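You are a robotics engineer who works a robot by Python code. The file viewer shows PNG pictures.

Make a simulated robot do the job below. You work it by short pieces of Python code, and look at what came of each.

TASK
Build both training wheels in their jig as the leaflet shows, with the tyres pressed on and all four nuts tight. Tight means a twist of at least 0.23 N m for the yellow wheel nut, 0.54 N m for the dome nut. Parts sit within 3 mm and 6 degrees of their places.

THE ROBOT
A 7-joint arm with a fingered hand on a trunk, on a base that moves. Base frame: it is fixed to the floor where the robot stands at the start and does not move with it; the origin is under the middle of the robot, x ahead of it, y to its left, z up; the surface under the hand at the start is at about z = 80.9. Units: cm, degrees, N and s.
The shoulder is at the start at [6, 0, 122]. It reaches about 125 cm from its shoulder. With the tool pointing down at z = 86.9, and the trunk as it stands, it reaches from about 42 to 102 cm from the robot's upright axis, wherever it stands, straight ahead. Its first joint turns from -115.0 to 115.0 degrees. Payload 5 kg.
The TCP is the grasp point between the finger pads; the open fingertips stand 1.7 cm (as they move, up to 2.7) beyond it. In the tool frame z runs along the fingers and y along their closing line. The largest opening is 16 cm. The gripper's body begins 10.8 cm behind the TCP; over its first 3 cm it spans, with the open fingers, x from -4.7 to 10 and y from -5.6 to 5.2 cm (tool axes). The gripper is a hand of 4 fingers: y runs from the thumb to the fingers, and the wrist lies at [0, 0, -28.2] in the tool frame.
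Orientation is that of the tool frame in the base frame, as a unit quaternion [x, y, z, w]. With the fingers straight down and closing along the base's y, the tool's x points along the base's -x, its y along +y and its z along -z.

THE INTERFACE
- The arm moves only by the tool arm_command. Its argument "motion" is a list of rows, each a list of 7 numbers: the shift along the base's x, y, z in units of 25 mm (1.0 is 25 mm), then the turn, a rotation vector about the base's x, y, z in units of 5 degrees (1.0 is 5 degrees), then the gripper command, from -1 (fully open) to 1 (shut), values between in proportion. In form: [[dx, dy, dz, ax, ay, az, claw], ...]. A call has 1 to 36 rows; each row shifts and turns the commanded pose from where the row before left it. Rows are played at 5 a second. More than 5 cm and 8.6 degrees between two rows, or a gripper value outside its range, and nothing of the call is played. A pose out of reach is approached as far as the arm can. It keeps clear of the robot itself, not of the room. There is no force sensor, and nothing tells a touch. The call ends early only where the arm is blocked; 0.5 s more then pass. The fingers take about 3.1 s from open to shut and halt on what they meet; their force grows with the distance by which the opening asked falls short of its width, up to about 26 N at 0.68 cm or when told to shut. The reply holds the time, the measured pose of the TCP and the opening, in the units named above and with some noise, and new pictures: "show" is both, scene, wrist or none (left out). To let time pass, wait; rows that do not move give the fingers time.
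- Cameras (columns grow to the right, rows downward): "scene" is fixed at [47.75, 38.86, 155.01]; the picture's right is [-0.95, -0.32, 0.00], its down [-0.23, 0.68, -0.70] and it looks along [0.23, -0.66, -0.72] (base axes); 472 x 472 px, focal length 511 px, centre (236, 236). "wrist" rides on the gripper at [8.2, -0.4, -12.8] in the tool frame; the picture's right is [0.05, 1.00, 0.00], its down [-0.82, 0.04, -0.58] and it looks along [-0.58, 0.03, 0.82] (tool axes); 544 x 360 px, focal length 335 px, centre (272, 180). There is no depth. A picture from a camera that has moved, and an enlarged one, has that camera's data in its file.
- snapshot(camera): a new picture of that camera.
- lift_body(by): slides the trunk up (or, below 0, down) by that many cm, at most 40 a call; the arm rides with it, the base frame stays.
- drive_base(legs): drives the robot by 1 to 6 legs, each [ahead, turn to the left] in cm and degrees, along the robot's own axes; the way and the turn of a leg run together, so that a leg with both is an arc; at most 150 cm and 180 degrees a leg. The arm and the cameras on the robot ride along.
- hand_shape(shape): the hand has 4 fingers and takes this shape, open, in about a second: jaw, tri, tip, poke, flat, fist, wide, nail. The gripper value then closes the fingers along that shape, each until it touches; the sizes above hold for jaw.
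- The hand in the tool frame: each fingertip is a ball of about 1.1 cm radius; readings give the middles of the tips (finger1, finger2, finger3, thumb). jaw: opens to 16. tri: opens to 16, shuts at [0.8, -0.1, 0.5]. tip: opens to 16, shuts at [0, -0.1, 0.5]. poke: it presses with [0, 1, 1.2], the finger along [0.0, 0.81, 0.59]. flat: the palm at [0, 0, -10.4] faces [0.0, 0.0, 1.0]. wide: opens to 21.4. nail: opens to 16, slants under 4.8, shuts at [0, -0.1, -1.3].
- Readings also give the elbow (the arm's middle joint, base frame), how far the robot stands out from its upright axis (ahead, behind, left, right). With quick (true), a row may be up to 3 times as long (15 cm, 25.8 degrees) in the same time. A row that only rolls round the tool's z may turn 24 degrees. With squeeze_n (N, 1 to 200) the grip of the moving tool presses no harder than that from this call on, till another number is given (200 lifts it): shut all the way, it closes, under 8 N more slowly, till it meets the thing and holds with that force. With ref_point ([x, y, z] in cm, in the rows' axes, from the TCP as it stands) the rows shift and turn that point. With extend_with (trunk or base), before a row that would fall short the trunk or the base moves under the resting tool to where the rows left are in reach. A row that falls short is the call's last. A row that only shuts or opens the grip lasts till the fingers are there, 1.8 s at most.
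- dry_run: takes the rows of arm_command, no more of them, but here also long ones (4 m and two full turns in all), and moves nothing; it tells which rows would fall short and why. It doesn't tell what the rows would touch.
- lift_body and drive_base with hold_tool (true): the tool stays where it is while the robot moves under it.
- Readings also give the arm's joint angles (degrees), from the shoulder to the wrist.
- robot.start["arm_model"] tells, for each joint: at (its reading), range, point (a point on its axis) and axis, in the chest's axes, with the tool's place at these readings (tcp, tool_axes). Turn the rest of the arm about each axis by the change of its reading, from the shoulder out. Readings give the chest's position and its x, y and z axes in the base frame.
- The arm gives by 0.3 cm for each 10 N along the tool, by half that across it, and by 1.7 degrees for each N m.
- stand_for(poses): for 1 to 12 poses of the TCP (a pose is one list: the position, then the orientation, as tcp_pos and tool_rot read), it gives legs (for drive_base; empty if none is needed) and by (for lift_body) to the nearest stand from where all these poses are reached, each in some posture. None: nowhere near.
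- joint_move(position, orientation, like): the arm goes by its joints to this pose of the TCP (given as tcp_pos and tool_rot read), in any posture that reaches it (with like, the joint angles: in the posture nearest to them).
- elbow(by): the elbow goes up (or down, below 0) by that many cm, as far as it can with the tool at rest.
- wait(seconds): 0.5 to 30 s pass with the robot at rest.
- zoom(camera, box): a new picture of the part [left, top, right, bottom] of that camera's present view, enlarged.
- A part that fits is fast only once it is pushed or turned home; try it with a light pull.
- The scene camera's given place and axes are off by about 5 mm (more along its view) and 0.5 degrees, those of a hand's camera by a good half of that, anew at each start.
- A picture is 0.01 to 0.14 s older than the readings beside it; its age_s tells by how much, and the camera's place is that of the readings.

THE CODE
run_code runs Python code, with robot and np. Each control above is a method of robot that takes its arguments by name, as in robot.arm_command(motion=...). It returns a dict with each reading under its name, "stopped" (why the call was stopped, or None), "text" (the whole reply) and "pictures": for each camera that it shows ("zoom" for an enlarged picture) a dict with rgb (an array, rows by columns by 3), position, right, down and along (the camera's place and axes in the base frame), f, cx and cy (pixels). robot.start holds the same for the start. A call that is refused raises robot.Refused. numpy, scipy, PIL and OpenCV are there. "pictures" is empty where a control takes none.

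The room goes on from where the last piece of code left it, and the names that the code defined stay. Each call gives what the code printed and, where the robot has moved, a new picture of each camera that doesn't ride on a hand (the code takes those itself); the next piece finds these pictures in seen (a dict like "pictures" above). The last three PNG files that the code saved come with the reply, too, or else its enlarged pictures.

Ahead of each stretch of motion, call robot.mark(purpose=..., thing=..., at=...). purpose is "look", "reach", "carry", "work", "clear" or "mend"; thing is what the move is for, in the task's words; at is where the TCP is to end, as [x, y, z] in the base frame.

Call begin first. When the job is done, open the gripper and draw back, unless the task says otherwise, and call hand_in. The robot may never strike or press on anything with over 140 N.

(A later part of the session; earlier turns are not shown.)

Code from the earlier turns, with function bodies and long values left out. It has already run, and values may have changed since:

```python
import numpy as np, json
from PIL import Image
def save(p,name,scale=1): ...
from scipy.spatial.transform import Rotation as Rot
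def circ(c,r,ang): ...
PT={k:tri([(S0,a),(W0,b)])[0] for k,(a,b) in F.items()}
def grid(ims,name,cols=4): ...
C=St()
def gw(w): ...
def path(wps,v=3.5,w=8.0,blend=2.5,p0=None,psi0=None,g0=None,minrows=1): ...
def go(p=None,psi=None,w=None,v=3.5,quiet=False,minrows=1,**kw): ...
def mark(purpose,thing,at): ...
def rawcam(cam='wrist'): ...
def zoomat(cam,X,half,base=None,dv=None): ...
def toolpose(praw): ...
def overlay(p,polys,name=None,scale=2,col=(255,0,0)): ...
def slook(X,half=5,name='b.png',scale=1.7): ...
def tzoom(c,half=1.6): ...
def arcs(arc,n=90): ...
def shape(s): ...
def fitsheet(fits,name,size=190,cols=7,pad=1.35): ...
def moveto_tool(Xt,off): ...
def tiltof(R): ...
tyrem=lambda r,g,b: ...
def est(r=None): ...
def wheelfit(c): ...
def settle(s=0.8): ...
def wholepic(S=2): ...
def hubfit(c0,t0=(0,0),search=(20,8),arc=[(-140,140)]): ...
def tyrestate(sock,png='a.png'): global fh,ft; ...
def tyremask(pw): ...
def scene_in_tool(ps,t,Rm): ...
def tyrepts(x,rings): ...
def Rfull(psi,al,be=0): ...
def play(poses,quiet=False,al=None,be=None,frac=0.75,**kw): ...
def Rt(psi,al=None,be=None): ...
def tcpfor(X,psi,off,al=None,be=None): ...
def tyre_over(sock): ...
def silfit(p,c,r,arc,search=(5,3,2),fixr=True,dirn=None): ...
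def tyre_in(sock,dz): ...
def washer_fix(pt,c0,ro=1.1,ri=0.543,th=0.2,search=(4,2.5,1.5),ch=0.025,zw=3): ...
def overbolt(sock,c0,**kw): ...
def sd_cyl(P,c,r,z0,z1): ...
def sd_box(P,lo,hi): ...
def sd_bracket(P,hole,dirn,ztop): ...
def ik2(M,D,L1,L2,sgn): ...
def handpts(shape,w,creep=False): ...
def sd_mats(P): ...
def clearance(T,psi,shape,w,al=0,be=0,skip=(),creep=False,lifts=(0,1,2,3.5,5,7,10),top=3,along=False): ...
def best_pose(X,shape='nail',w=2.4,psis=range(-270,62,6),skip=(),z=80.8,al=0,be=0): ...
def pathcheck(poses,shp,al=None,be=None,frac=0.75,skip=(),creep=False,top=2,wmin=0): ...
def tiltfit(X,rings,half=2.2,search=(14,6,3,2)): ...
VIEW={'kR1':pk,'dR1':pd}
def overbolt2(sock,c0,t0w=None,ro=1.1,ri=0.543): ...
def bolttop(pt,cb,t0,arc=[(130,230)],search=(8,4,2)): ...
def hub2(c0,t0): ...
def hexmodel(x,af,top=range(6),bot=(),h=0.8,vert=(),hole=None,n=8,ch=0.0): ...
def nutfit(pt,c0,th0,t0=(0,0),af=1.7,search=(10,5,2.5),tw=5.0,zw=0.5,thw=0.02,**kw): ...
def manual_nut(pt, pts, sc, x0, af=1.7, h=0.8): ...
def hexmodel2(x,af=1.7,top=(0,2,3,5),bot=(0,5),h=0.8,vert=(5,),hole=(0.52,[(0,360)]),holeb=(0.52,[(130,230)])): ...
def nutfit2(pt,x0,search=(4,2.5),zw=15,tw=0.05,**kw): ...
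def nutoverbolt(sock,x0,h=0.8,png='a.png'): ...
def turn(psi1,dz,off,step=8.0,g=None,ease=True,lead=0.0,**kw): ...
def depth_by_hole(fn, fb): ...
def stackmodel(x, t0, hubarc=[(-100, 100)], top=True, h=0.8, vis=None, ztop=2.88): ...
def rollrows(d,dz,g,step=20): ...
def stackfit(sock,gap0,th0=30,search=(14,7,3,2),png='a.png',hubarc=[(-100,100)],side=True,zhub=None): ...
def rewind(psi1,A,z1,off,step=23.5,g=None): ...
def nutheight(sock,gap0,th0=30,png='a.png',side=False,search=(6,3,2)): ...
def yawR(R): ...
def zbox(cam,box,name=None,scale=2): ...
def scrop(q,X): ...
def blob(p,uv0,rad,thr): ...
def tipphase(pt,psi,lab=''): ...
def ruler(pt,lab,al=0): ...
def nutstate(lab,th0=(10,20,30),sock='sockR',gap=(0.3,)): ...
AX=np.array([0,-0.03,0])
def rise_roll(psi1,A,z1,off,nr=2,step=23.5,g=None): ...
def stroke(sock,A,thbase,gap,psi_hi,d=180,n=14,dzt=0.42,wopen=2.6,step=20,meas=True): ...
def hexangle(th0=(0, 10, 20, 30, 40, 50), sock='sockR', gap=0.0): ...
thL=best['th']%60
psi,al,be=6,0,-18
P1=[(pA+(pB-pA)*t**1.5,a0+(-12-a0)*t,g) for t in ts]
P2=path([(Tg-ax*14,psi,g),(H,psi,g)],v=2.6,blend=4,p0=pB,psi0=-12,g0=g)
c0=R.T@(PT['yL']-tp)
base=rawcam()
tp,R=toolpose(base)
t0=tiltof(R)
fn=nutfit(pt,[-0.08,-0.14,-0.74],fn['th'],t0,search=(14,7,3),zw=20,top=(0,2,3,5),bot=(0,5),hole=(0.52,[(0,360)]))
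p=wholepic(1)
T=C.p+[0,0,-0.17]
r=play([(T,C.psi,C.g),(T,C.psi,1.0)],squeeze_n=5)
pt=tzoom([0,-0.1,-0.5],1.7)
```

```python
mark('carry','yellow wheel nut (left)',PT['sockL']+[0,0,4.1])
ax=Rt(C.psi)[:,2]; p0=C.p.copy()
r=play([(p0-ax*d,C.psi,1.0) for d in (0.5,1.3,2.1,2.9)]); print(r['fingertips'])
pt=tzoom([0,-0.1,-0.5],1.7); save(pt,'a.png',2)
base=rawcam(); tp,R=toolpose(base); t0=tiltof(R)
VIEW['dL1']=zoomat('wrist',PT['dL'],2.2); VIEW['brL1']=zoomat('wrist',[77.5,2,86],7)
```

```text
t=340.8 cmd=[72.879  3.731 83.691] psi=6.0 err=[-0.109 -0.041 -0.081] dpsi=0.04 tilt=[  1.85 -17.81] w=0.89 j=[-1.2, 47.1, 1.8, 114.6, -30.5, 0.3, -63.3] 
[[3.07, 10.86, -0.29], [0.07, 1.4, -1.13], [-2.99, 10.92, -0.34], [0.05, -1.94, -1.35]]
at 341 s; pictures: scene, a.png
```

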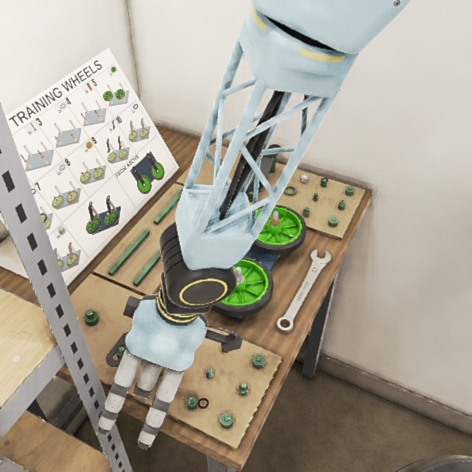

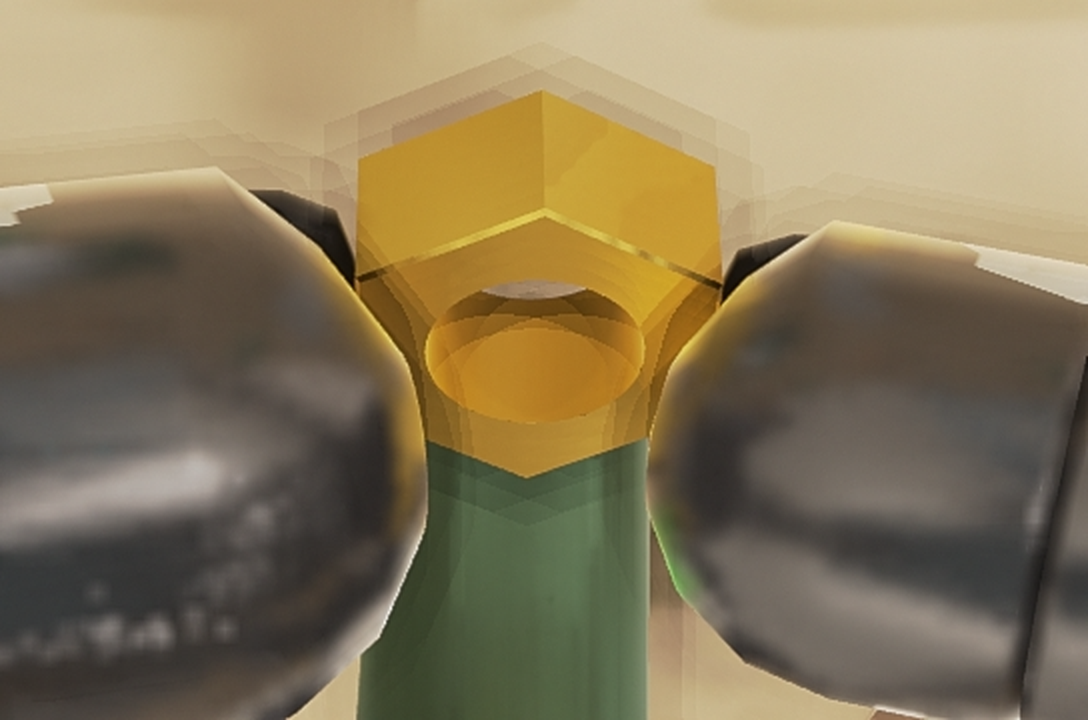

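```python
x=manual_nut(pt,[(0,0,545,212),(0,1,543,91),(1,0,723,288),(5,0,357,279),(3,0,527,478),(1,1,715,168),(5,1,359,159)],2,[0,-0.14,-0.5,30,0,15])
fn=nutfit2(pt,x,zw=5,hole=(0.52,[(0,360)]),holeb=(0.52,[(160,200)]))
fitsheet([('n',fn)],'a.png',600,pad=1.5); print(t0)
```

```text
[-0.03 -0.16 -0.37 30.3   1.92 16.04] 1.466245630289734
nut [ 0.028 -0.161 -0.462 30.263  2.212 16.527] bottom [ 0.256 -0.191  0.304] rms 0.22
(np.float64(-0.033808790721157486), np.float64(17.79918100450535))
at 341 s; pictures: a.png
```

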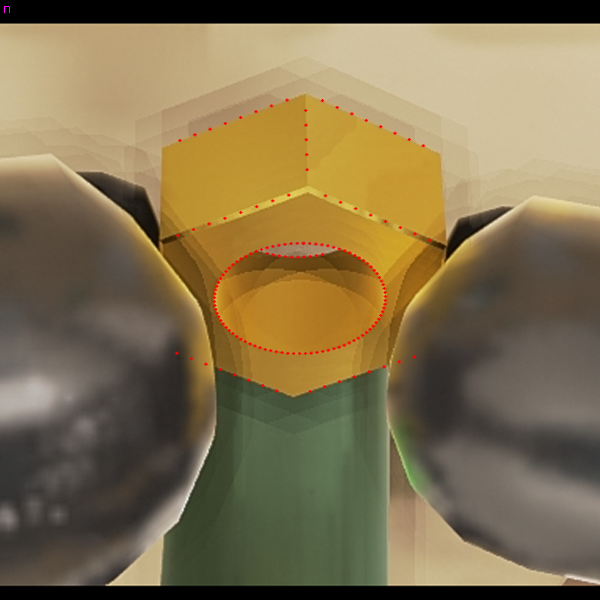

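```python
psi,al,be=45,-2.2,-16.5
Tb=np.r_[PT['sockL'][:2],89.02+0.55]-Rt(psi,al,be)@fn['b']+[0.03,0.1,-0.08]; print(Tb)
ax=Rt(C.psi)[:,2]
wp=[(C.p-ax*10.5,10,1.0),(np.r_[Tb[:2],94.0],psi-3,1.0),(Tb,psi,1.0)]
P1=path(wp,v=2.6,w=7.5,blend=4)
out=pathcheck(P1,'nail',al,be,frac=0.75,creep=True,wmin=1.0,skip=('yL','yR'))
print(clearance(np.r_[Tb[:2],87.2],psi,'nail',2.6,al,be,creep=True,lifts=(0,),top=4))
assert min(c[0][0] for c in out)>0.3
r=play(P1,al=al,be=be); print(r['fingertips']); est()
base=rawcam(); tp,R=toolpose(base); t0=tiltof(R); up=R.T@[0,0,1]
pt=tzoom([0.2,-0.1,0.2],1.9); fn=nutfit2(pt,fn['x'],zw=10,search=(8,4,2.5),holeb=None)
c0=R.T@(PT['sockL']+[0,0,3.1]-tp); print(c0,t0)
fh=hub2(c0,t0); cb=fh['c']+2.88*up; d=cb-fn['b']; print('hub',fh['c'],fh['rms'],'lateral',d-(d@up)*up,'down',-(d@up))
fitsheet([('n',fn),('h',fh)],'a.png',550,pad=1.3)
```

```text
[ 64.962 -15.097  89.861]
0 [72.5  3.7 85. ] 7 [ -0.2 -17.8] [(2.15, 'brL', 'thumb'), (2.19, 'upright', 'creep')]
1 [71.7  3.6 87.4] 7 [ -0.4 -17.7] [(3.12, 'upright', 'creep'), (3.53, 'brL', 'thumb')]
2 [70.9  3.5 89.8] 8 [ -0.7 -17.6] [(4.05, 'upright', 'creep'), (5.11, 'board', 'creep')]
3 [70.1  3.  92. ] 10 [ -0.9 -17.4] [(5.13, 'upright', 'creep'), (5.74, 'board', 'creep')]
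4 [69.2  1.2 93.5] 14 [ -1.1 -17.2] [(6.41, 'upright', 'creep'), (6.73, 'board', 'creep')]
5 [68.5 -1.2 93.8] 18 [ -1.3 -17.1] [(7.9, 'upright', 'creep'), (8.2, 'board', 'creep')]
6 [67.9 -3.6 93.8] 22 [ -1.5 -17. ] [(8.86, 'wheelL', 'thumb'), (9.49, 'pgL3', 'creep')]
7 [67.3 -6.1 93.8] 26 [ -1.8 -16.8] [(7.41, 'wheelL', 'thumb'), (8.38, 'posts', 'thumb')]
8 [66.6 -8.5 93.9] 31 [ -2.  -16.6] [(6.32, 'wheelL', 'thumb'), (7.51, 'posts', 'thumb')]
9 [ 66.  -10.9  93.9] 35 [ -2.2 -16.5] [(5.31, 'wheelL', 'thumb'), (7.04, 'posts', 'thumb')]
10 [ 65.4 -13.3  94. ] 39 [ -2.2 -16.5] [(4.89, 'wheelL', 'thumb'), (7.11, 'posts', 'thumb')]
11 [ 65.  -15.   92.5] 43 [ -2.2 -16.5] [(3.46, 'wheelL', 'thumb'), (6.84, 'posts', 'thumb')]
12 [ 65.  -15.1  90.7] 44 [ -2.2 -16.5] [(1.75, 'wheelL', 'thumb'), (6.34, 'posts', 'thumb')]
13 [ 65.  -15.1  89.9] 45 [ -2.2 -16.5] [(0.91, 'wheelL', 'thumb'), (6.13, 'posts', 'thumb')]
[(0.26, 'wheelL', 'thumb'), (3.94, 'socks', 'thumb'), (4.99, 'pgL1', 'creep'), (5.23, 'pgL2', 'creep')]
t=344.0 cmd=[ 64.962 -15.097  89.861] psi=45.0 err=[-0.032  0.007  0.059] dpsi=0.04 tilt=[13.22 -9.98] w=0.82 j=[55.8, 50.1, 43.0, 115.9, -39.1, 24.2, -125.1] 
[[2.98, 10.4, 0.01], [0.07, 1.4, -1.13], [-2.93, 10.59, 0.0], [0.05, -1.94, -1.35]]
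reading [-0.032  0.007  0.059] cam [0.173 0.058 0.059] fk [-0.034  0.102  0.227]
nut [ 0.03  -0.171 -0.413 30.103  0.554 16.385] bottom [ 0.256 -0.178  0.354] rms 0.14
[ 1.488 -0.285  3.491] (np.float64(2.150300276587066), np.float64(16.5585851884754))
hub [ 1.311 -0.302  3.562] 0.40792800658290956 lateral [ 0.079  0.003 -0.024] down 0.49740075769601544
at 344 s; pictures: scene, a.png
```

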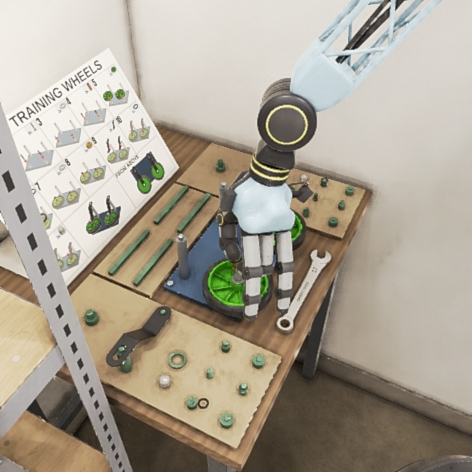

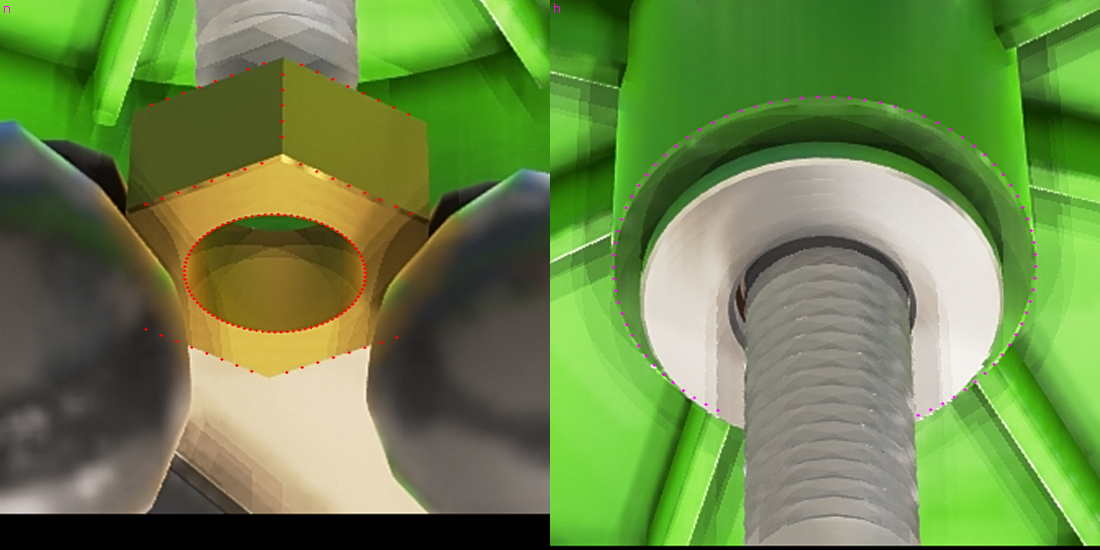

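```python
slook(PT['sockL']+[0,0,6],2.5,'b.png',2)
Rl=Rot.from_rotvec(np.radians([t0[0],t0[1],0])).as_matrix()
ph=tzoom(fh['c']+1.3*up,1.8)
overlay(ph,[np.array([[0,s*0.5,-z] for z in np.linspace(.3,2.5,20)])@Rl.T+fh['c'] for s in (-1,1)]+[circ([0,0,-0.3],0.5,arcs([(-90,90)]))@Rl.T+fh['c'],circ([0,0,-0.3],1.1,arcs([(-130,130)]))@Rl.T+fh['c'],circ([0,0,-2.53],0.5,arcs([(-90,90)]))@Rl.T+fh['c']],'a.png',2)
```

```text
at 344 s; pictures: b.png, a.png
```

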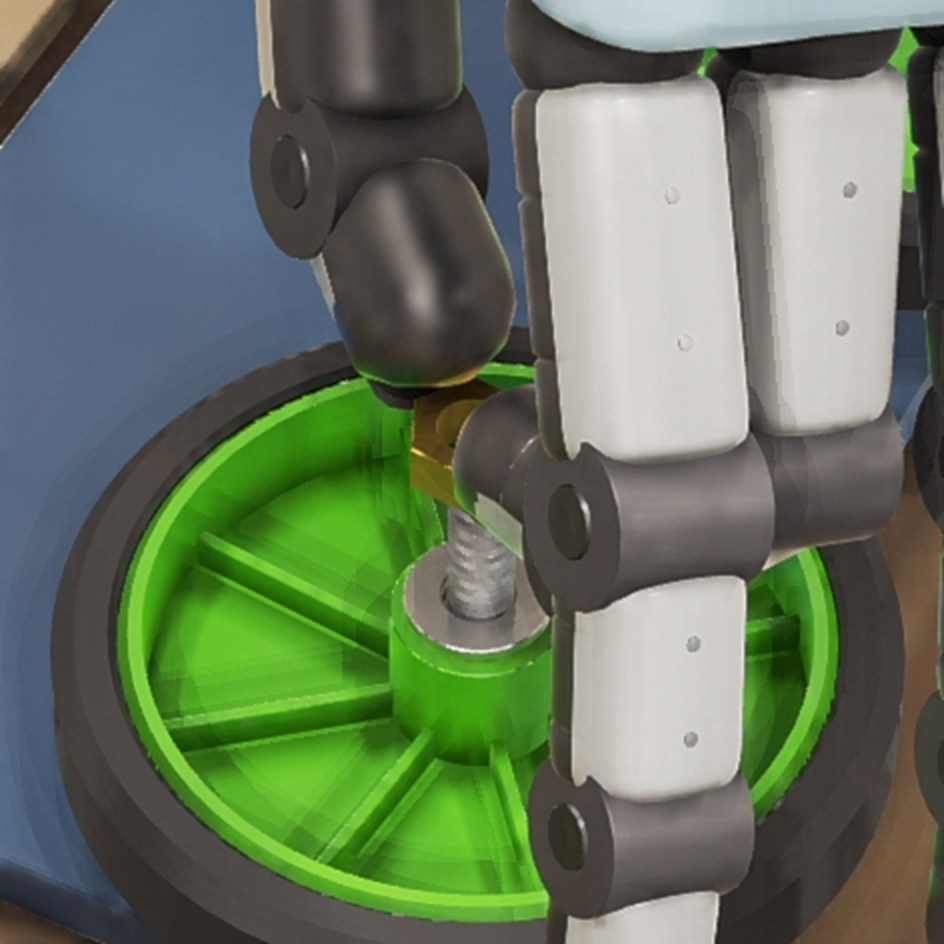

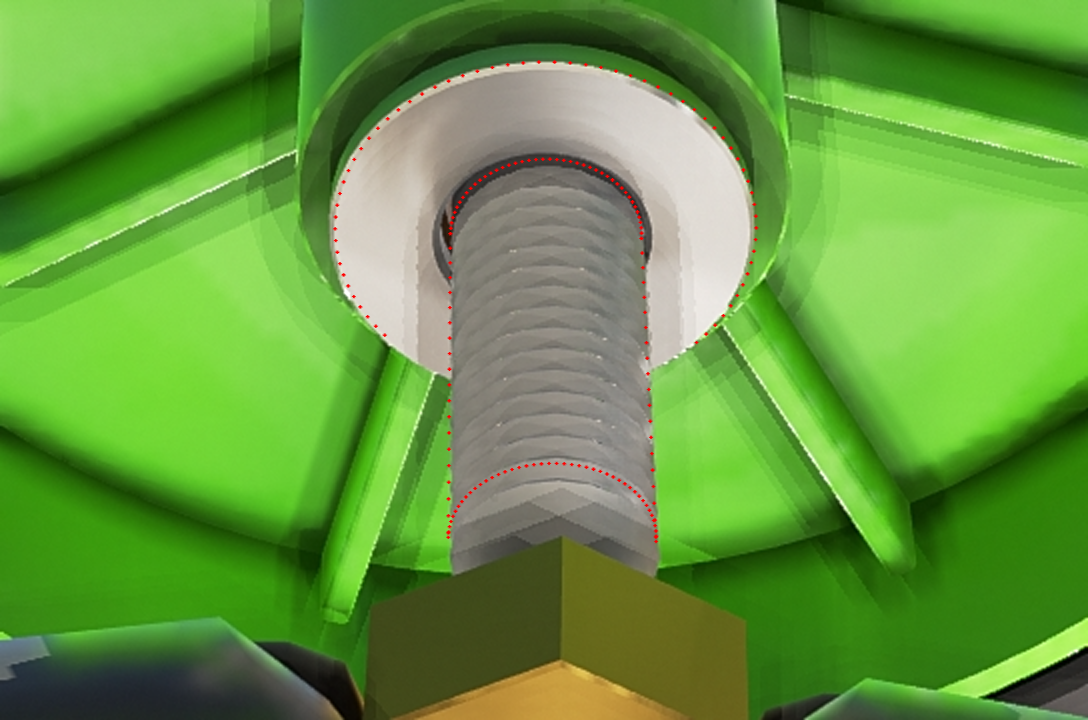

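```python
Nb=C.p+Rt(C.psi)@fn['b']; mv=Rt(C.psi)@np.array([0.11,0.01,-0.03]); mv[2]=-0.35
al=-1.0; T=Nb+mv-Rt(C.psi,al,be)@fn['b']
r=play(path([(T,C.psi,1.0)],minrows=2),al=al,be=be,frac=1.0)
base=rawcam(); tp,R=toolpose(base); t0=tiltof(R); up=R.T@[0,0,1]
pt=tzoom([0.2,-0.1,0.2],1.9); fn=nutfit2(pt,fn['x'],zw=10,search=(8,4,2.5),holeb=None)
fh=hub2(fn['b']-3.03*up,t0); cb=fh['c']+2.88*up; d=cb-fn['b']; print('hub',fh['c'],fh['rms'],'lateral',d-(d@up)*up,'down',-(d@up),t0)
fitsheet([('n',fn),('h',fh)],'a.png',550,pad=1.3)
q=zoomat('scene',PT['sockL']+[0,0,6],2); Image.fromarray(scrop(q,PT['sockL']+[0,0,5.5])).save('b.png')
```

```text
t=344.9 cmd=[ 64.87  -15.165  89.508] psi=45.0 err=[-0.09  -0.065  0.052] dpsi=0.04 tilt=[ 12.06 -10.72] w=0.82 j=[54.4, 49.2, 41.1, 116.8, -40.3, 22.0, -123.5] 
nut [ 0.028 -0.172 -0.409 30.082  0.402 16.344] bottom [ 0.253 -0.177  0.358] rms 0.13
hub [ 1.061 -0.298  3.316] 0.2633718170499044 lateral [-0.063 -0.075  0.018] down 0.18643542833832694 (np.float64(0.8532458952939023), np.float64(16.28048147987574))
at 345 s; pictures: scene, a.png, b.png
```

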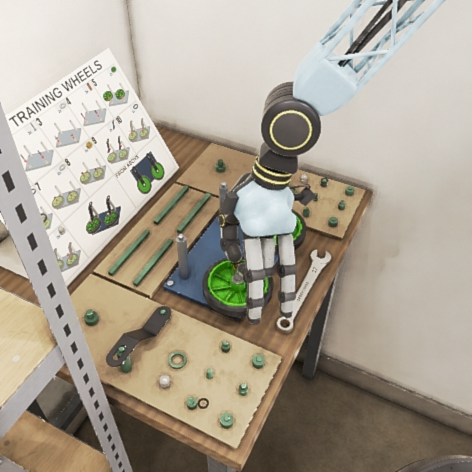

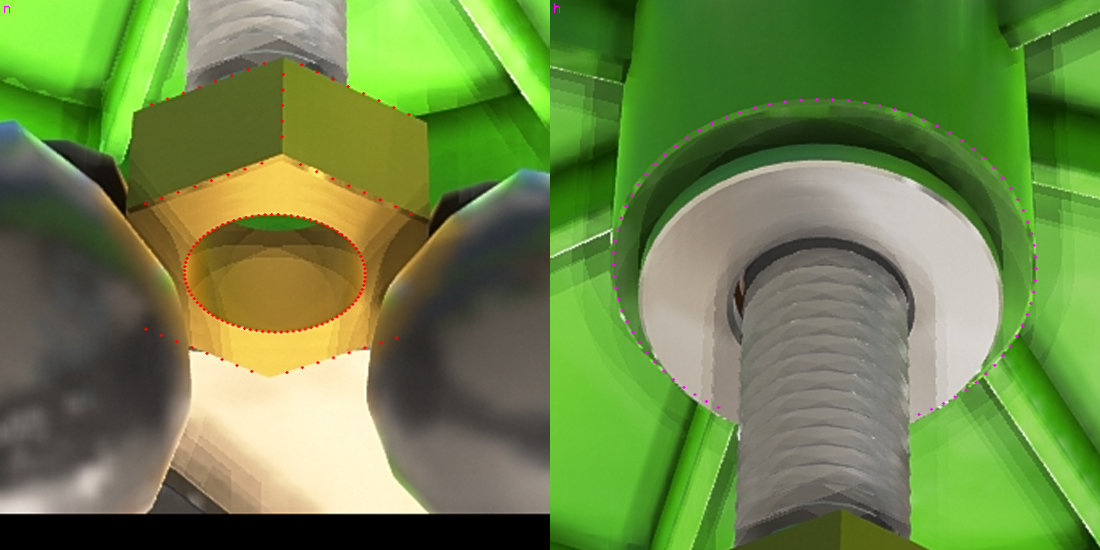

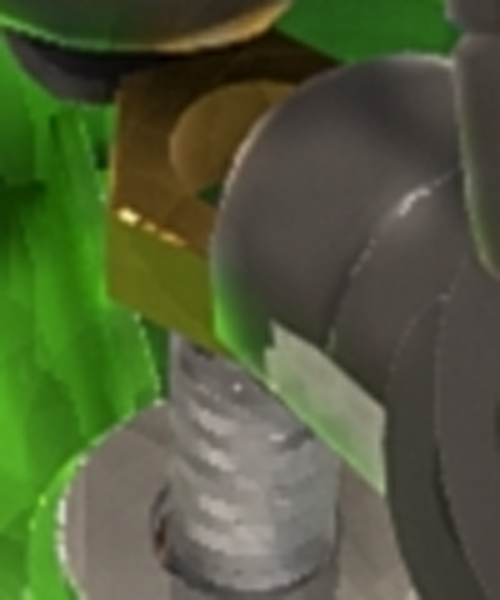

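```python
T0=C.p+Rt(C.psi)@np.array([-0.02,-0.06,0]); z0=C.p[2]
r=play([(np.r_[T0[:2],z0-dz],C.psi,1.0) for dz in (0.12,0.35,0.6,0.9,1.2)]); print(r['fingertips'])
pt=tzoom([0.1,-0.1,0.0],1.9); save(pt,'a.png',2)
fn2=nutfit2(pt,fn['x'],zw=10,search=(8,4,2.5),holeb=None,hole=(0.52,[(-60,60)]))
```

```text
t=346.2 cmd=[ 64.926 -15.194  88.308] psi=45.0 err=[-0.136 -0.016 -0.078] dpsi=0.15 tilt=[ 12.07 -10.71] w=0.82 j=[53.3, 50.1, 39.7, 116.5, -41.1, 20.9, -123.0] 
[[3.08, 10.95, -0.4], [0.07, 1.4, -1.13], [-3.01, 10.85, -0.41], [0.05, -1.94, -1.35]]
nut [ 0.003 -0.169 -0.362 30.037  0.462 15.618] bottom [ 0.218 -0.175  0.408] rms 0.19
at 346 s; pictures: scene, a.png
```

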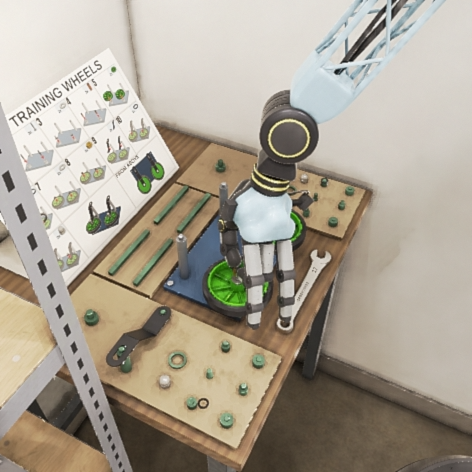

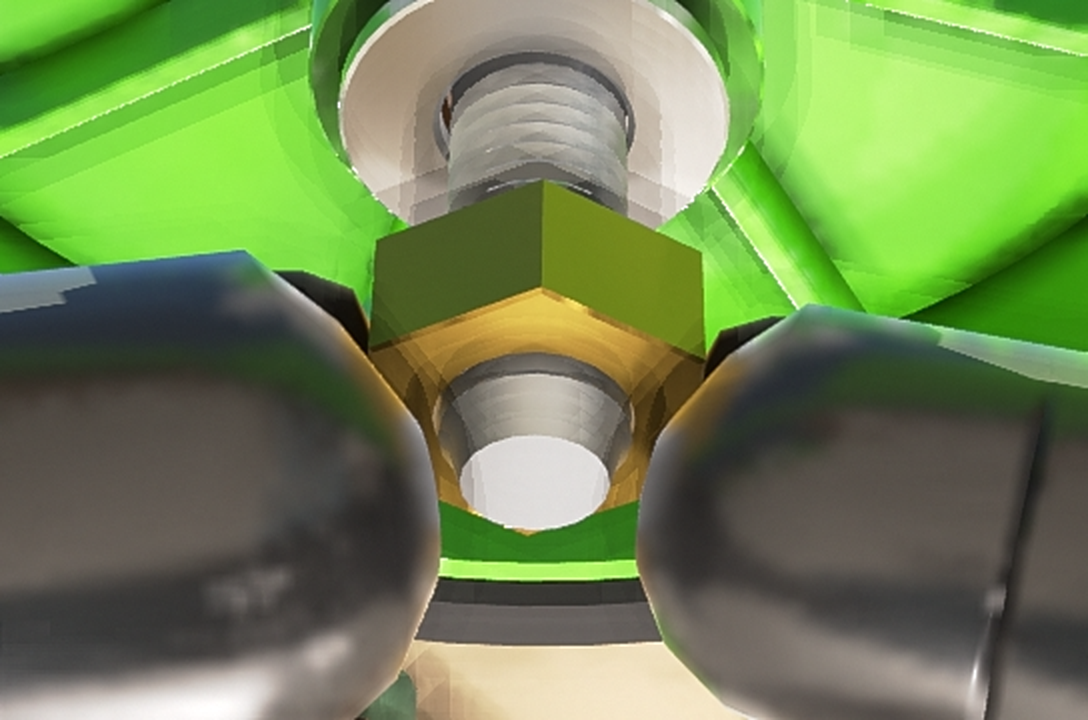

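```python
p0=C.p.copy()
r=play([(p0-[0,0,dz],C.psi,1.0) for dz in (0.35,0.7,0.9)]+[(p0-[0,0,0.9],C.psi,gw(2.7))]); print(r['fingertips'])
pt=tzoom([0.1,-0.1,0.0],1.9); save(pt,'a.png',2)
d=105-C.psi
rows=[[0,0,1.0,0,0,0,C.g]]+[[0,0,0,*(np.degrees((Rfull(C.psi,0,0)*Rfull(C.psi,C.al,C.be).inv()).as_rotvec())/5),C.g]]+[[0,0,0,0,0,d/3/5,C.g]]*3+[[0,0,-0.7,0,0,0,C.g]]+[[0,0,0,0,0,9/5,C.g]]
print(robot.dry_run(motion=rows)['text'][:500])
```

```text
t=348.4 cmd=[ 64.926 -15.194  87.408] psi=45.0 err=[-0.036 -0.016 -0.158] dpsi=0.15 tilt=[ 12.07 -10.71] w=2.72 j=[52.7, 50.8, 38.7, 116.4, -41.6, 20.1, -122.7] 
[[2.96, 12.39, -1.53], [-0.02, 2.37, -1.13], [-3.03, 12.52, -1.44], [-0.07, -2.66, -1.41]]
every row is in reach
fingertips at the last pose, as now bent (base frame): [[54.8, -23.0, 89.6], [62.7, -16.2, 89.2], [52.2, -17.6, 89.6], [67.3, -14.1, 89.5]]
at 348 s; pictures: scene, a.png
```

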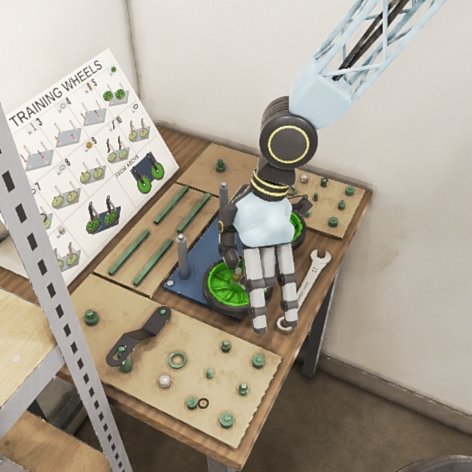

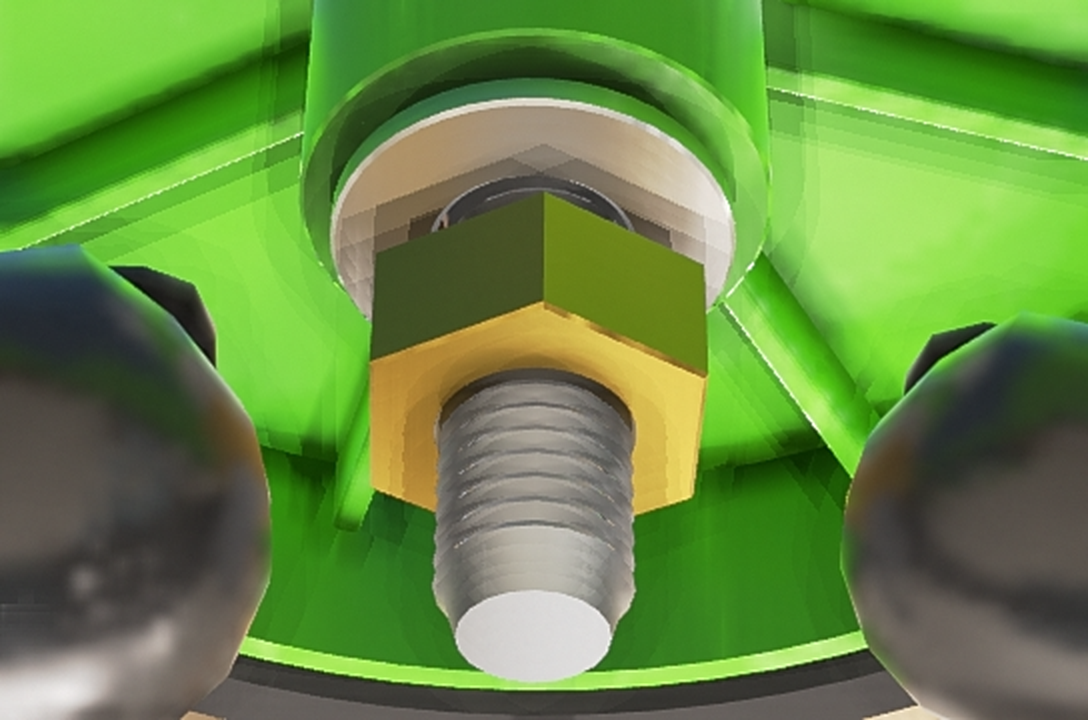

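```python
mark('work','yellow wheel nut (left)',np.r_[PT['sockL'][:2],87.7])
AXL=np.array([64.98,-15.35]); psi=105
print(clearance(np.r_[AXL,89.4],psi,'tip',16,0,0,lifts=(0,),top=3))
T=np.r_[AXL,89.4]-Rt(psi,0,0)@AX
P1=path([(np.r_[C.p[:2],88.6],C.psi+14,C.g),(T,psi,C.g)],v=1.0,w=7.5,blend=0.3)
r=play(P1,al=0,be=0,frac=0.95)
shape('tip'); g=gw(2.7)
r=play([(C.p.copy(),C.psi,g)]); 
if r['width']>4: r=play([(C.p.copy(),C.psi,g)]*2)
r=play(path([(np.r_[C.p[:2],88.15],C.psi,g)],v=0.8)); print(r['fingertips'])
f=nutheight('sockL',[0.45,0.55],[30],side=True)
```

```text
[(2.15, 'posts', 'thumb'), (2.97, 'wheelL', 'mid'), (6.45, 'plate', 'thumb')]
t=350.9 cmd=[ 64.951 -15.358  89.4  ] psi=105.0 err=[-0.181 -0.102 -0.11 ] dpsi=0.11 tilt=[-0. -0.] w=2.71 j=[50.0, 52.6, 46.2, 111.9, -58.1, 42.5, -163.0] 
t=354.9 cmd=[ 64.951 -15.358  89.4  ] psi=105.0 err=[-0.181 -0.132 -0.14 ] dpsi=0.11 tilt=[-0.09  0.07] w=2.81 j=[50.0, 52.6, 46.2, 111.9, -58.1, 42.5, -162.9] 
t=356.1 cmd=[ 64.951 -15.358  88.15 ] psi=105.0 err=[-0.081 -0.122 -0.08 ] dpsi=0.11 tilt=[-0.09  0.07] w=2.81 j=[49.8, 53.9, 45.8, 111.7, -59.6, 42.2, -161.9] 
[[3.01, 11.83, -0.88], [0.01, 2.3, 0.61], [-3.07, 11.94, -1.13], [0.05, -2.72, 0.35]]
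nut mid [-0.102  0.094  0.834] gap 0.451 th 29.7 cost 0.47 | cmd frame [ 64.834 -15.284  87.316] flats 15.3
at 356 s; pictures: scene, a.png
```

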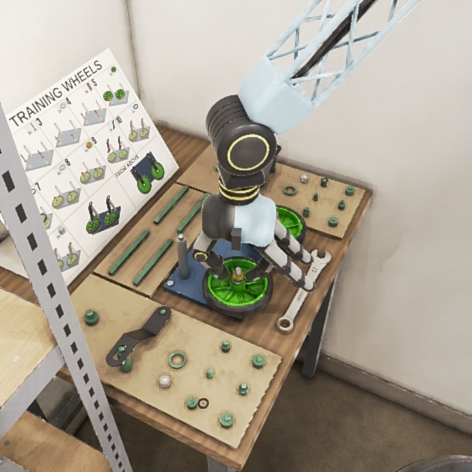

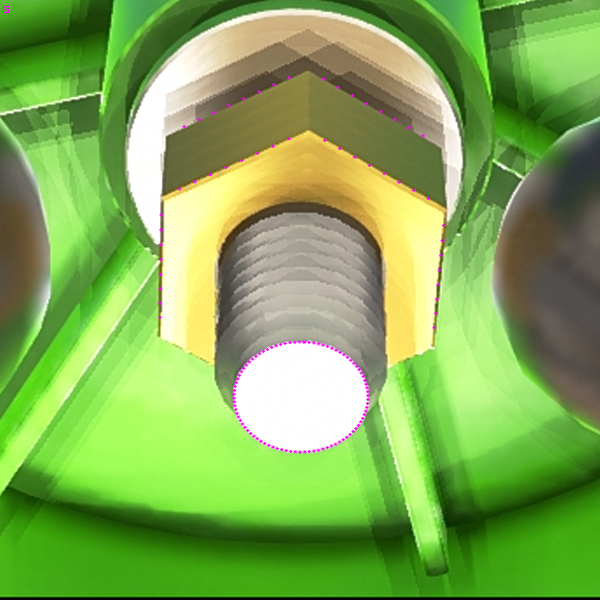

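```python
for a in (-62,-66,-70): print(a,clearance(np.r_[PT['sockL'][:2],87.9],a,'tip',1.5,0,0,lifts=(0,),top=2,creep=True,skip=('wheelL',)))
AXL=np.array([64.93,-15.34])
def stroke2(sock,A,f,psi_hi,psi_lo,n=14,dzt=0.3,wopen=2.6,step=20,first=False,tol=7):
    gap=f['gap']; al_=(f['thbase']-90)
    psi0=psi_hi+tol-((psi_hi+tol-al_)%60); psi0=min(psi0,psi_hi); z=max(87.67,86.44+gap+0.8+dzt)
    if first: psi0=C.psi; play([(np.r_[A,z]-Rt(psi0)@AX,psi0,C.g)],quiet=True)
    else: rewind(psi0,A,z,AX)
    r=play([(C.p.copy(),C.psi,1.0)],squeeze_n=n,quiet=True); d=psi0-psi_lo
    r=turn(psi_lo,-0.15*d/360,AX,step=step); print('  tips',r['fingertips'][1],r['fingertips'][3],'stroke',round(d))
    im=tzoom([0,0.0,0.3],1.6)['rgb']
    r=play([(C.p.copy(),C.psi,gw(wopen))],quiet=True)
    f2=nutheight(sock,[gap-0.15*d/360,gap],[0,15,30,45],side=True,png=None)
    return f2,im,d
f,im,d=stroke2('sockL',AXL,f,114,-65,first=True)
grid([im,tzoom([0,0,0.3],1.6)['rgb']],'a.png',2)
```

```text
-62 [(1.57, 'posts', 'creep'), (2.92, 'socks', 'mid')]
-66 [(0.92, 'posts', 'idle'), (2.92, 'socks', 'mid')]
-70 [(0.24, 'posts', 'idle'), (2.92, 'socks', 'mid')]
t=360.8 cmd=[ 64.957 -15.327  87.92 ] psi=-65.0 err=[-0.107 -0.063 -0.07 ] dpsi=0.00 tilt=[ 0.1  -0.06] w=1.42 j=[22.0, 43.1, 9.2, 111.7, -13.8, 26.2, -27.8] 
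  tips [0.01, 1.6, 0.57] [-0.09, -1.82, 0.34] stroke 170
nut mid [-0.069 -0.014  0.629] gap 0.457 th 28.8 cost 1.04 | cmd frame [ 64.974 -15.395  87.292] flats 26.2
at 362 s; pictures: scene, a.png
```

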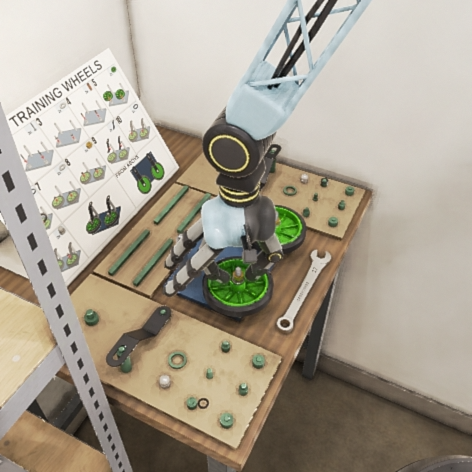

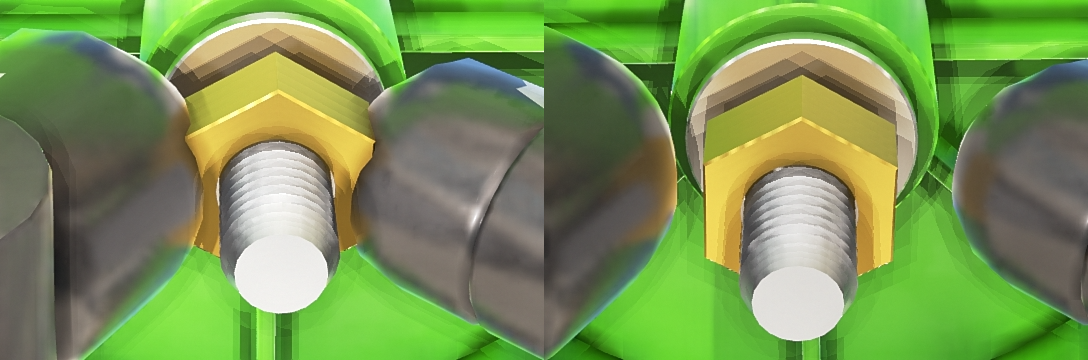

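```python
RUL=[ruler(tzoom([0,0,-0.7],0.9),'L1')]; ims=[]
f['gap']=0.39
for k in range(2):
    g0=f['gap']
    f,im,d=stroke2('sockL',AXL,f,114,-65); ims.append(im); RUL.append(ruler(tzoom([0,0,-0.7],0.9),'L%d'%(k+2)))
    f['gap']=g0-0.15*d/360
    if not 20<f['th']<38: break
grid(ims,'a.png',2); grid(RUL,'b.png',5)
```

```text
t=364.6 cmd=[ 64.903 -15.352  87.93 ] psi=114.0 err=[-0.163 -0.088 -0.11 ] dpsi=0.24 tilt=[-0.16 -0.03] w=2.71 j=[50.4, 54.8, 46.9, 111.9, -61.5, 43.1, -169.7] 
t=368.7 cmd=[ 64.957 -15.327  87.855] psi=-65.0 err=[ 0.043 -0.073  0.035] dpsi=-0.25 tilt=[-0.32 -0.07] w=1.22 j=[22.3, 43.2, 9.7, 111.7, -15.6, 26.3, -25.8] 
  tips [-0.01, 1.17, 0.48] [0.04, -1.8, 0.27] stroke 179
nut mid [-0.072 -0.025  0.633] gap 0.36 th 29.7 cost 1.09 | cmd frame [ 64.965 -15.403  87.222] flats 25.3
t=372.6 cmd=[ 64.903 -15.352  87.855] psi=114.0 err=[-0.123  0.092 -0.075] dpsi=0.24 tilt=[0.38 0.16] w=2.58 j=[51.2, 55.6, 48.1, 111.7, -62.1, 43.9, -169.5] 
t=376.4 cmd=[ 64.957 -15.327  87.781] psi=-65.0 err=[-0.047  0.107  0.099] dpsi=-0.35 tilt=[-0.06 -0.1 ] w=1.14 j=[22.2, 43.2, 9.5, 111.7, -15.0, 26.1, -26.4] 
  tips [0.03, 1.43, 0.46] [0.01, -1.58, 0.31] stroke 179
nut mid [-0.013 -0.096  0.633] gap 0.259 th 29.2 cost 0.92 | cmd frame [ 64.876 -15.38   87.148] flats 25.8
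at 378 s; pictures: scene, a.png, b.png
```

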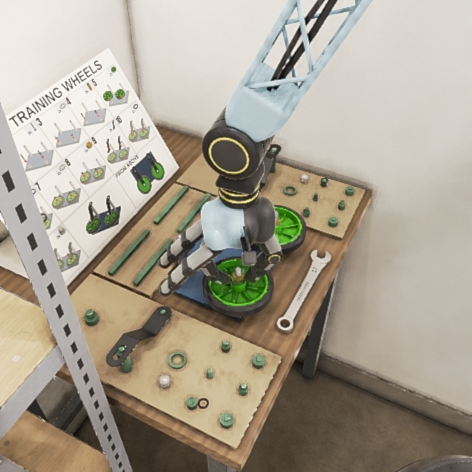

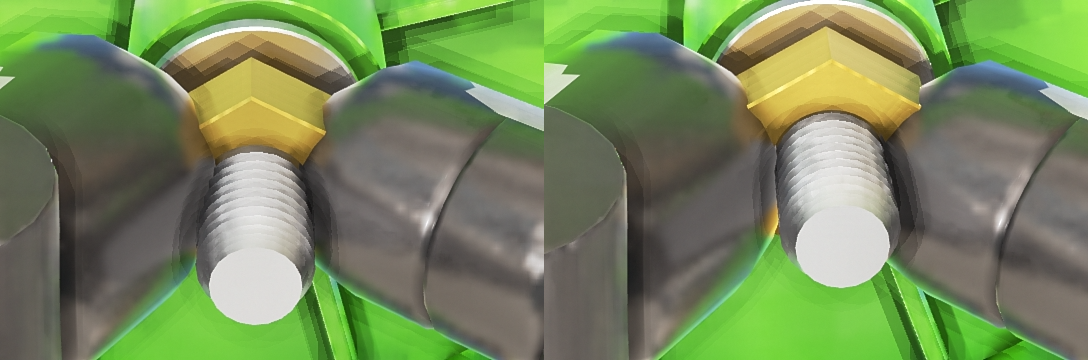

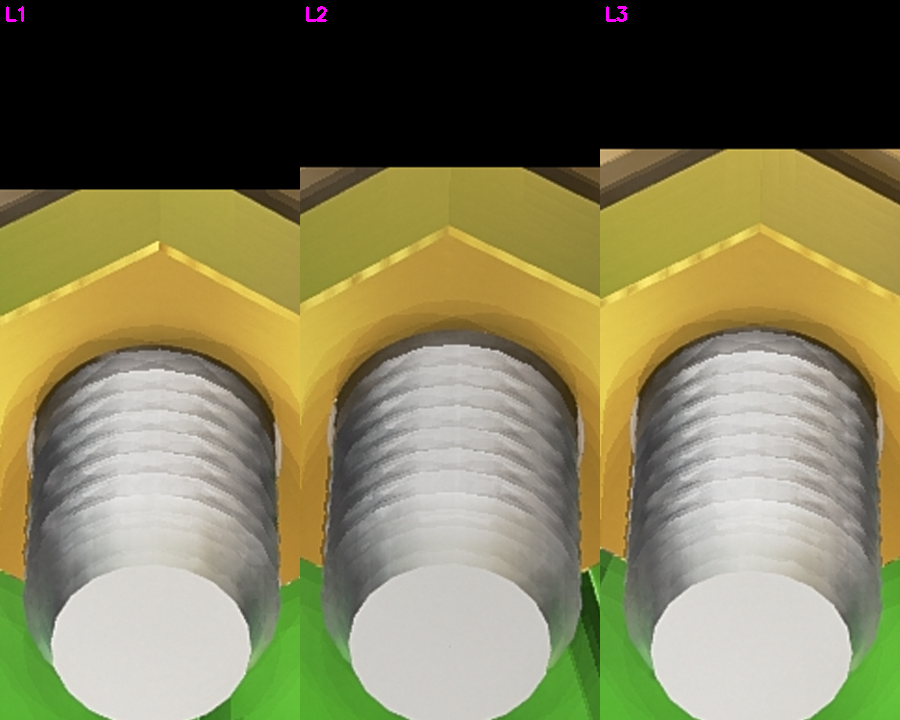

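```python
RUL=RUL[-1:]; ims=[]
f['gap']=0.25
for k in range(4):
    g0=f['gap']
    f,im,d=stroke2('sockL',AXL,f,114,-65,dzt=0.36); ims.append(im); RUL.append(ruler(tzoom([0,0,-0.6],0.9),'L%d'%(k+4)))
    meas=f['gap']; f['gap']=g0-0.15*d/360
    if not 18<f['th']<38 or abs(meas-f['gap'])>0.08: print('check'); break
grid(ims,'a.png',2); grid(RUL,'b.png',5)
pt=tzoom([0.8,0.0,1.2],0.5); save(pt,'c.png',2)
```

```text
t=380.3 cmd=[ 64.903 -15.352  87.85 ] psi=114.0 err=[-0.263  0.042 -0.35 ] dpsi=0.40 tilt=[0.03 0.25] w=2.59 j=[50.7, 55.4, 47.5, 111.8, -62.0, 43.5, -169.5] 
t=384.3 cmd=[ 64.957 -15.327  87.775] psi=-65.0 err=[-0.117  0.217  0.065] dpsi=-0.35 tilt=[0.03 0.25] w=1.05 j=[22.6, 43.3, 10.1, 111.6, -15.5, 26.6, -25.9] 
  tips [0.03, 1.27, 0.55] [0.06, -1.69, 0.28] stroke 179
nut mid [-0.063 -0.102  0.724] gap 0.195 th 46.6 cost 1.21 | cmd frame [ 64.892 -15.428  87.052] flats 8.4
check
at 386 s; pictures: scene, a.png, b.png, c.png
```

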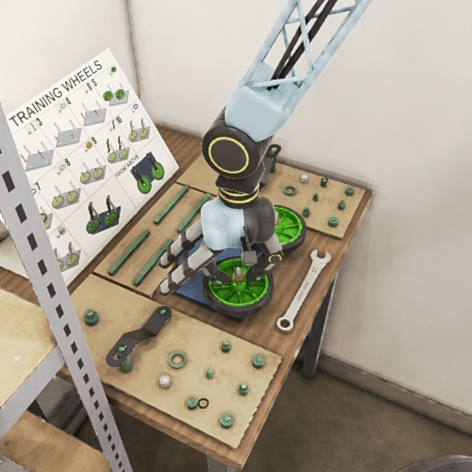

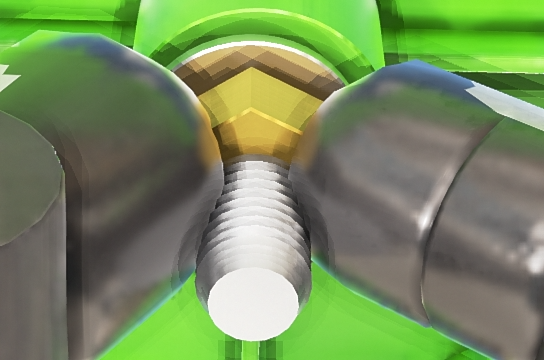

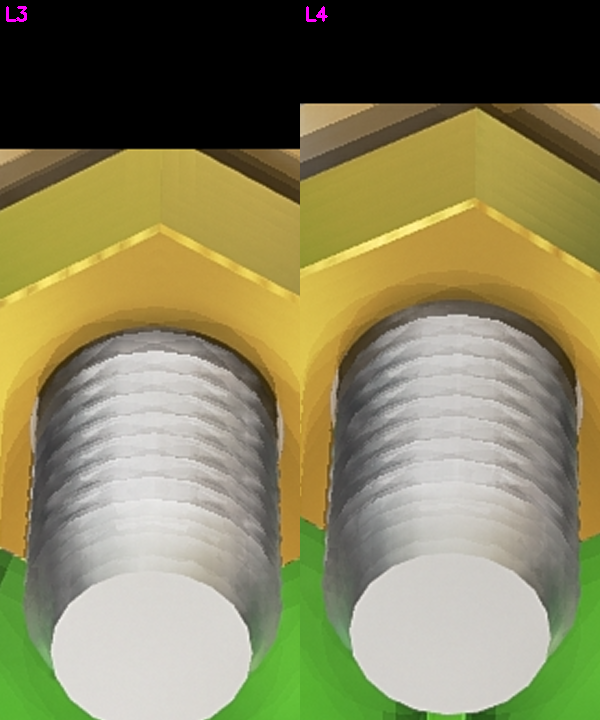

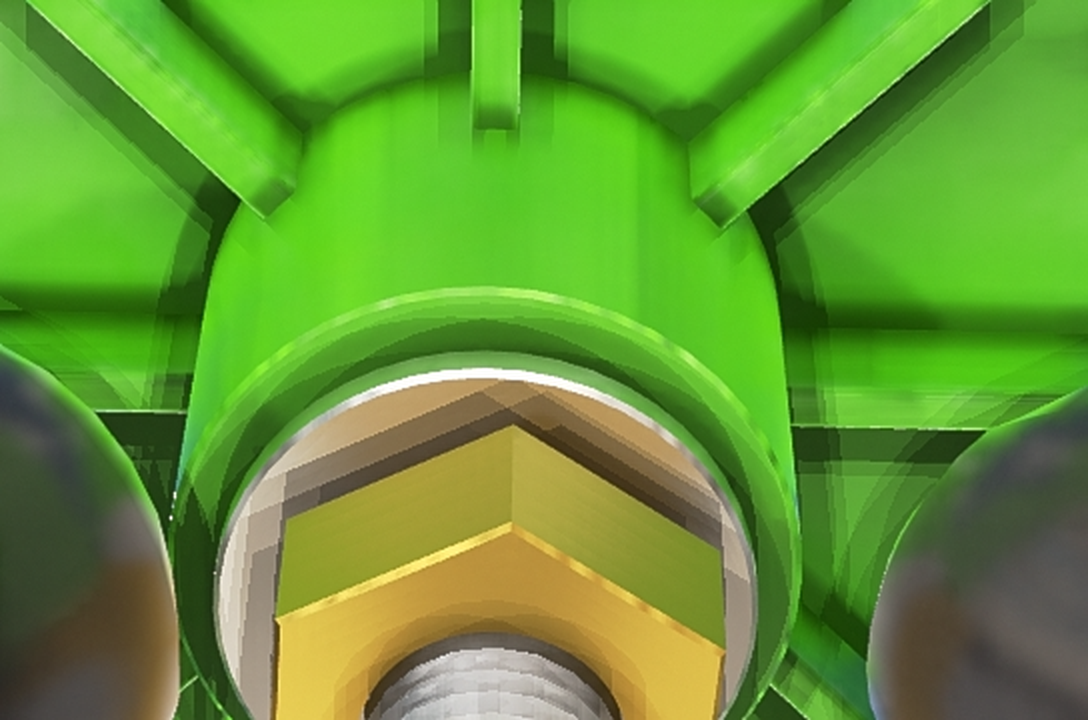

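```python
def stroke2(sock,A,f,psi_hi,psi_lo,n=14,dzt=0.3,wopen=2.6,step=20,first=False,tol=7):
    gap=f['gap']; al_=(f['thbase']-90)
    psi0=psi_hi+tol-((psi_hi+tol-al_)%60); psi0=min(psi0,psi_hi); z=max(87.67,86.44+gap+0.8+dzt)
    rewind(psi0,A,z,AX)
    r=play([(C.p.copy(),C.psi,1.0)],squeeze_n=n,quiet=True); d=psi0-psi_lo
    r=turn(psi_lo,-0.15*d/360,AX,step=step); print('  tips',r['fingertips'][1],r['fingertips'][3],'stroke',round(d))
    im=tzoom([0,0.0,0.3],1.6)['rgb']
    r=play([(C.p.copy(),C.psi,gw(wopen))],quiet=True)
    f2=nutheight(sock,[gap-0.15*d/360,gap+0.05,gap-0.15],[22,32],side=True,png=None,search=(8,4,2))
    return f2,im,d
f=nutheight('sockL',[0.1,0.2,0.3],[22,32],side=True,png=None,search=(8,4,2))
f['gap']=0.15; RUL=RUL[-1:]; ims=[]
if not 20<f['thbase']<30: f['thbase']=23
for k in range(2):
    g0=f['gap']
    f,im,d=stroke2('sockL',AXL,f,114,-65,dzt=0.4); ims.append(im); RUL.append(ruler(tzoom([0,0,-0.5],0.9),'L%d'%(k+5)))
    meas=f['gap']; f['gap']=g0-0.15*d/360
    if not 18<f['th']<38: print('check'); break
grid(ims,'a.png',2); grid(RUL,'b.png',5)
pt=tzoom([0.8,0.0,1.2],0.5); save(pt,'c.png',2)
```

```text
nut mid [-0.064 -0.158  0.835] gap 0.084 th 30.6 cost 0.94 | cmd frame [ 64.841 -15.452  86.941] flats 24.4
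t=388.3 cmd=[ 64.903 -15.352  87.79 ] psi=114.0 err=[-0.123  0.222 -0.12 ] dpsi=0.24 tilt=[ 0.03 -0.16] w=2.65 j=[51.3, 55.7, 48.2, 112.0, -63.1, 43.7, -168.6] 
t=392.1 cmd=[ 64.957 -15.327  87.715] psi=-65.0 err=[-0.057 -0.133  0.455] dpsi=-0.25 tilt=[ 0.03 -0.16] w=0.38 j=[23.3, 43.1, 10.8, 111.7, -16.7, 26.5, -25.1] 
  tips [0.03, 0.0, 0.1] [-0.02, -1.82, 0.43] stroke 179
nut mid [ 0.166 -0.079  0.793] gap 0.129 th 35.2 cost 1.14 | cmd frame [ 64.815 -15.21   86.923] flats 19.8
t=395.7 cmd=[ 64.902 -15.35   87.715] psi=109.8 err=[-0.172  0.02  -0.195] dpsi=0.60 tilt=[-0.35  0.1 ] w=2.73 j=[51.0, 55.8, 47.9, 111.8, -63.0, 43.9, -164.6] 
t=398.9 cmd=[ 64.957 -15.327  87.643] psi=-65.0 err=[-0.077  0.007  0.067] dpsi=-0.09 tilt=[-0.32 -0.07] w=0.0 j=[23.1, 43.4, 10.8, 111.8, -17.5, 26.2, -24.4] 
  tips [-0.04, 1.01, 0.55] [-0.07, -0.91, 0.31] stroke 175
nut mid [-0.051  0.084  0.712] gap 0.026 th 28.9 cost 1.34 | cmd frame [ 65.055 -15.338  86.931] flats 26.1
at 400 s; pictures: scene, a.png, b.png, c.png
```

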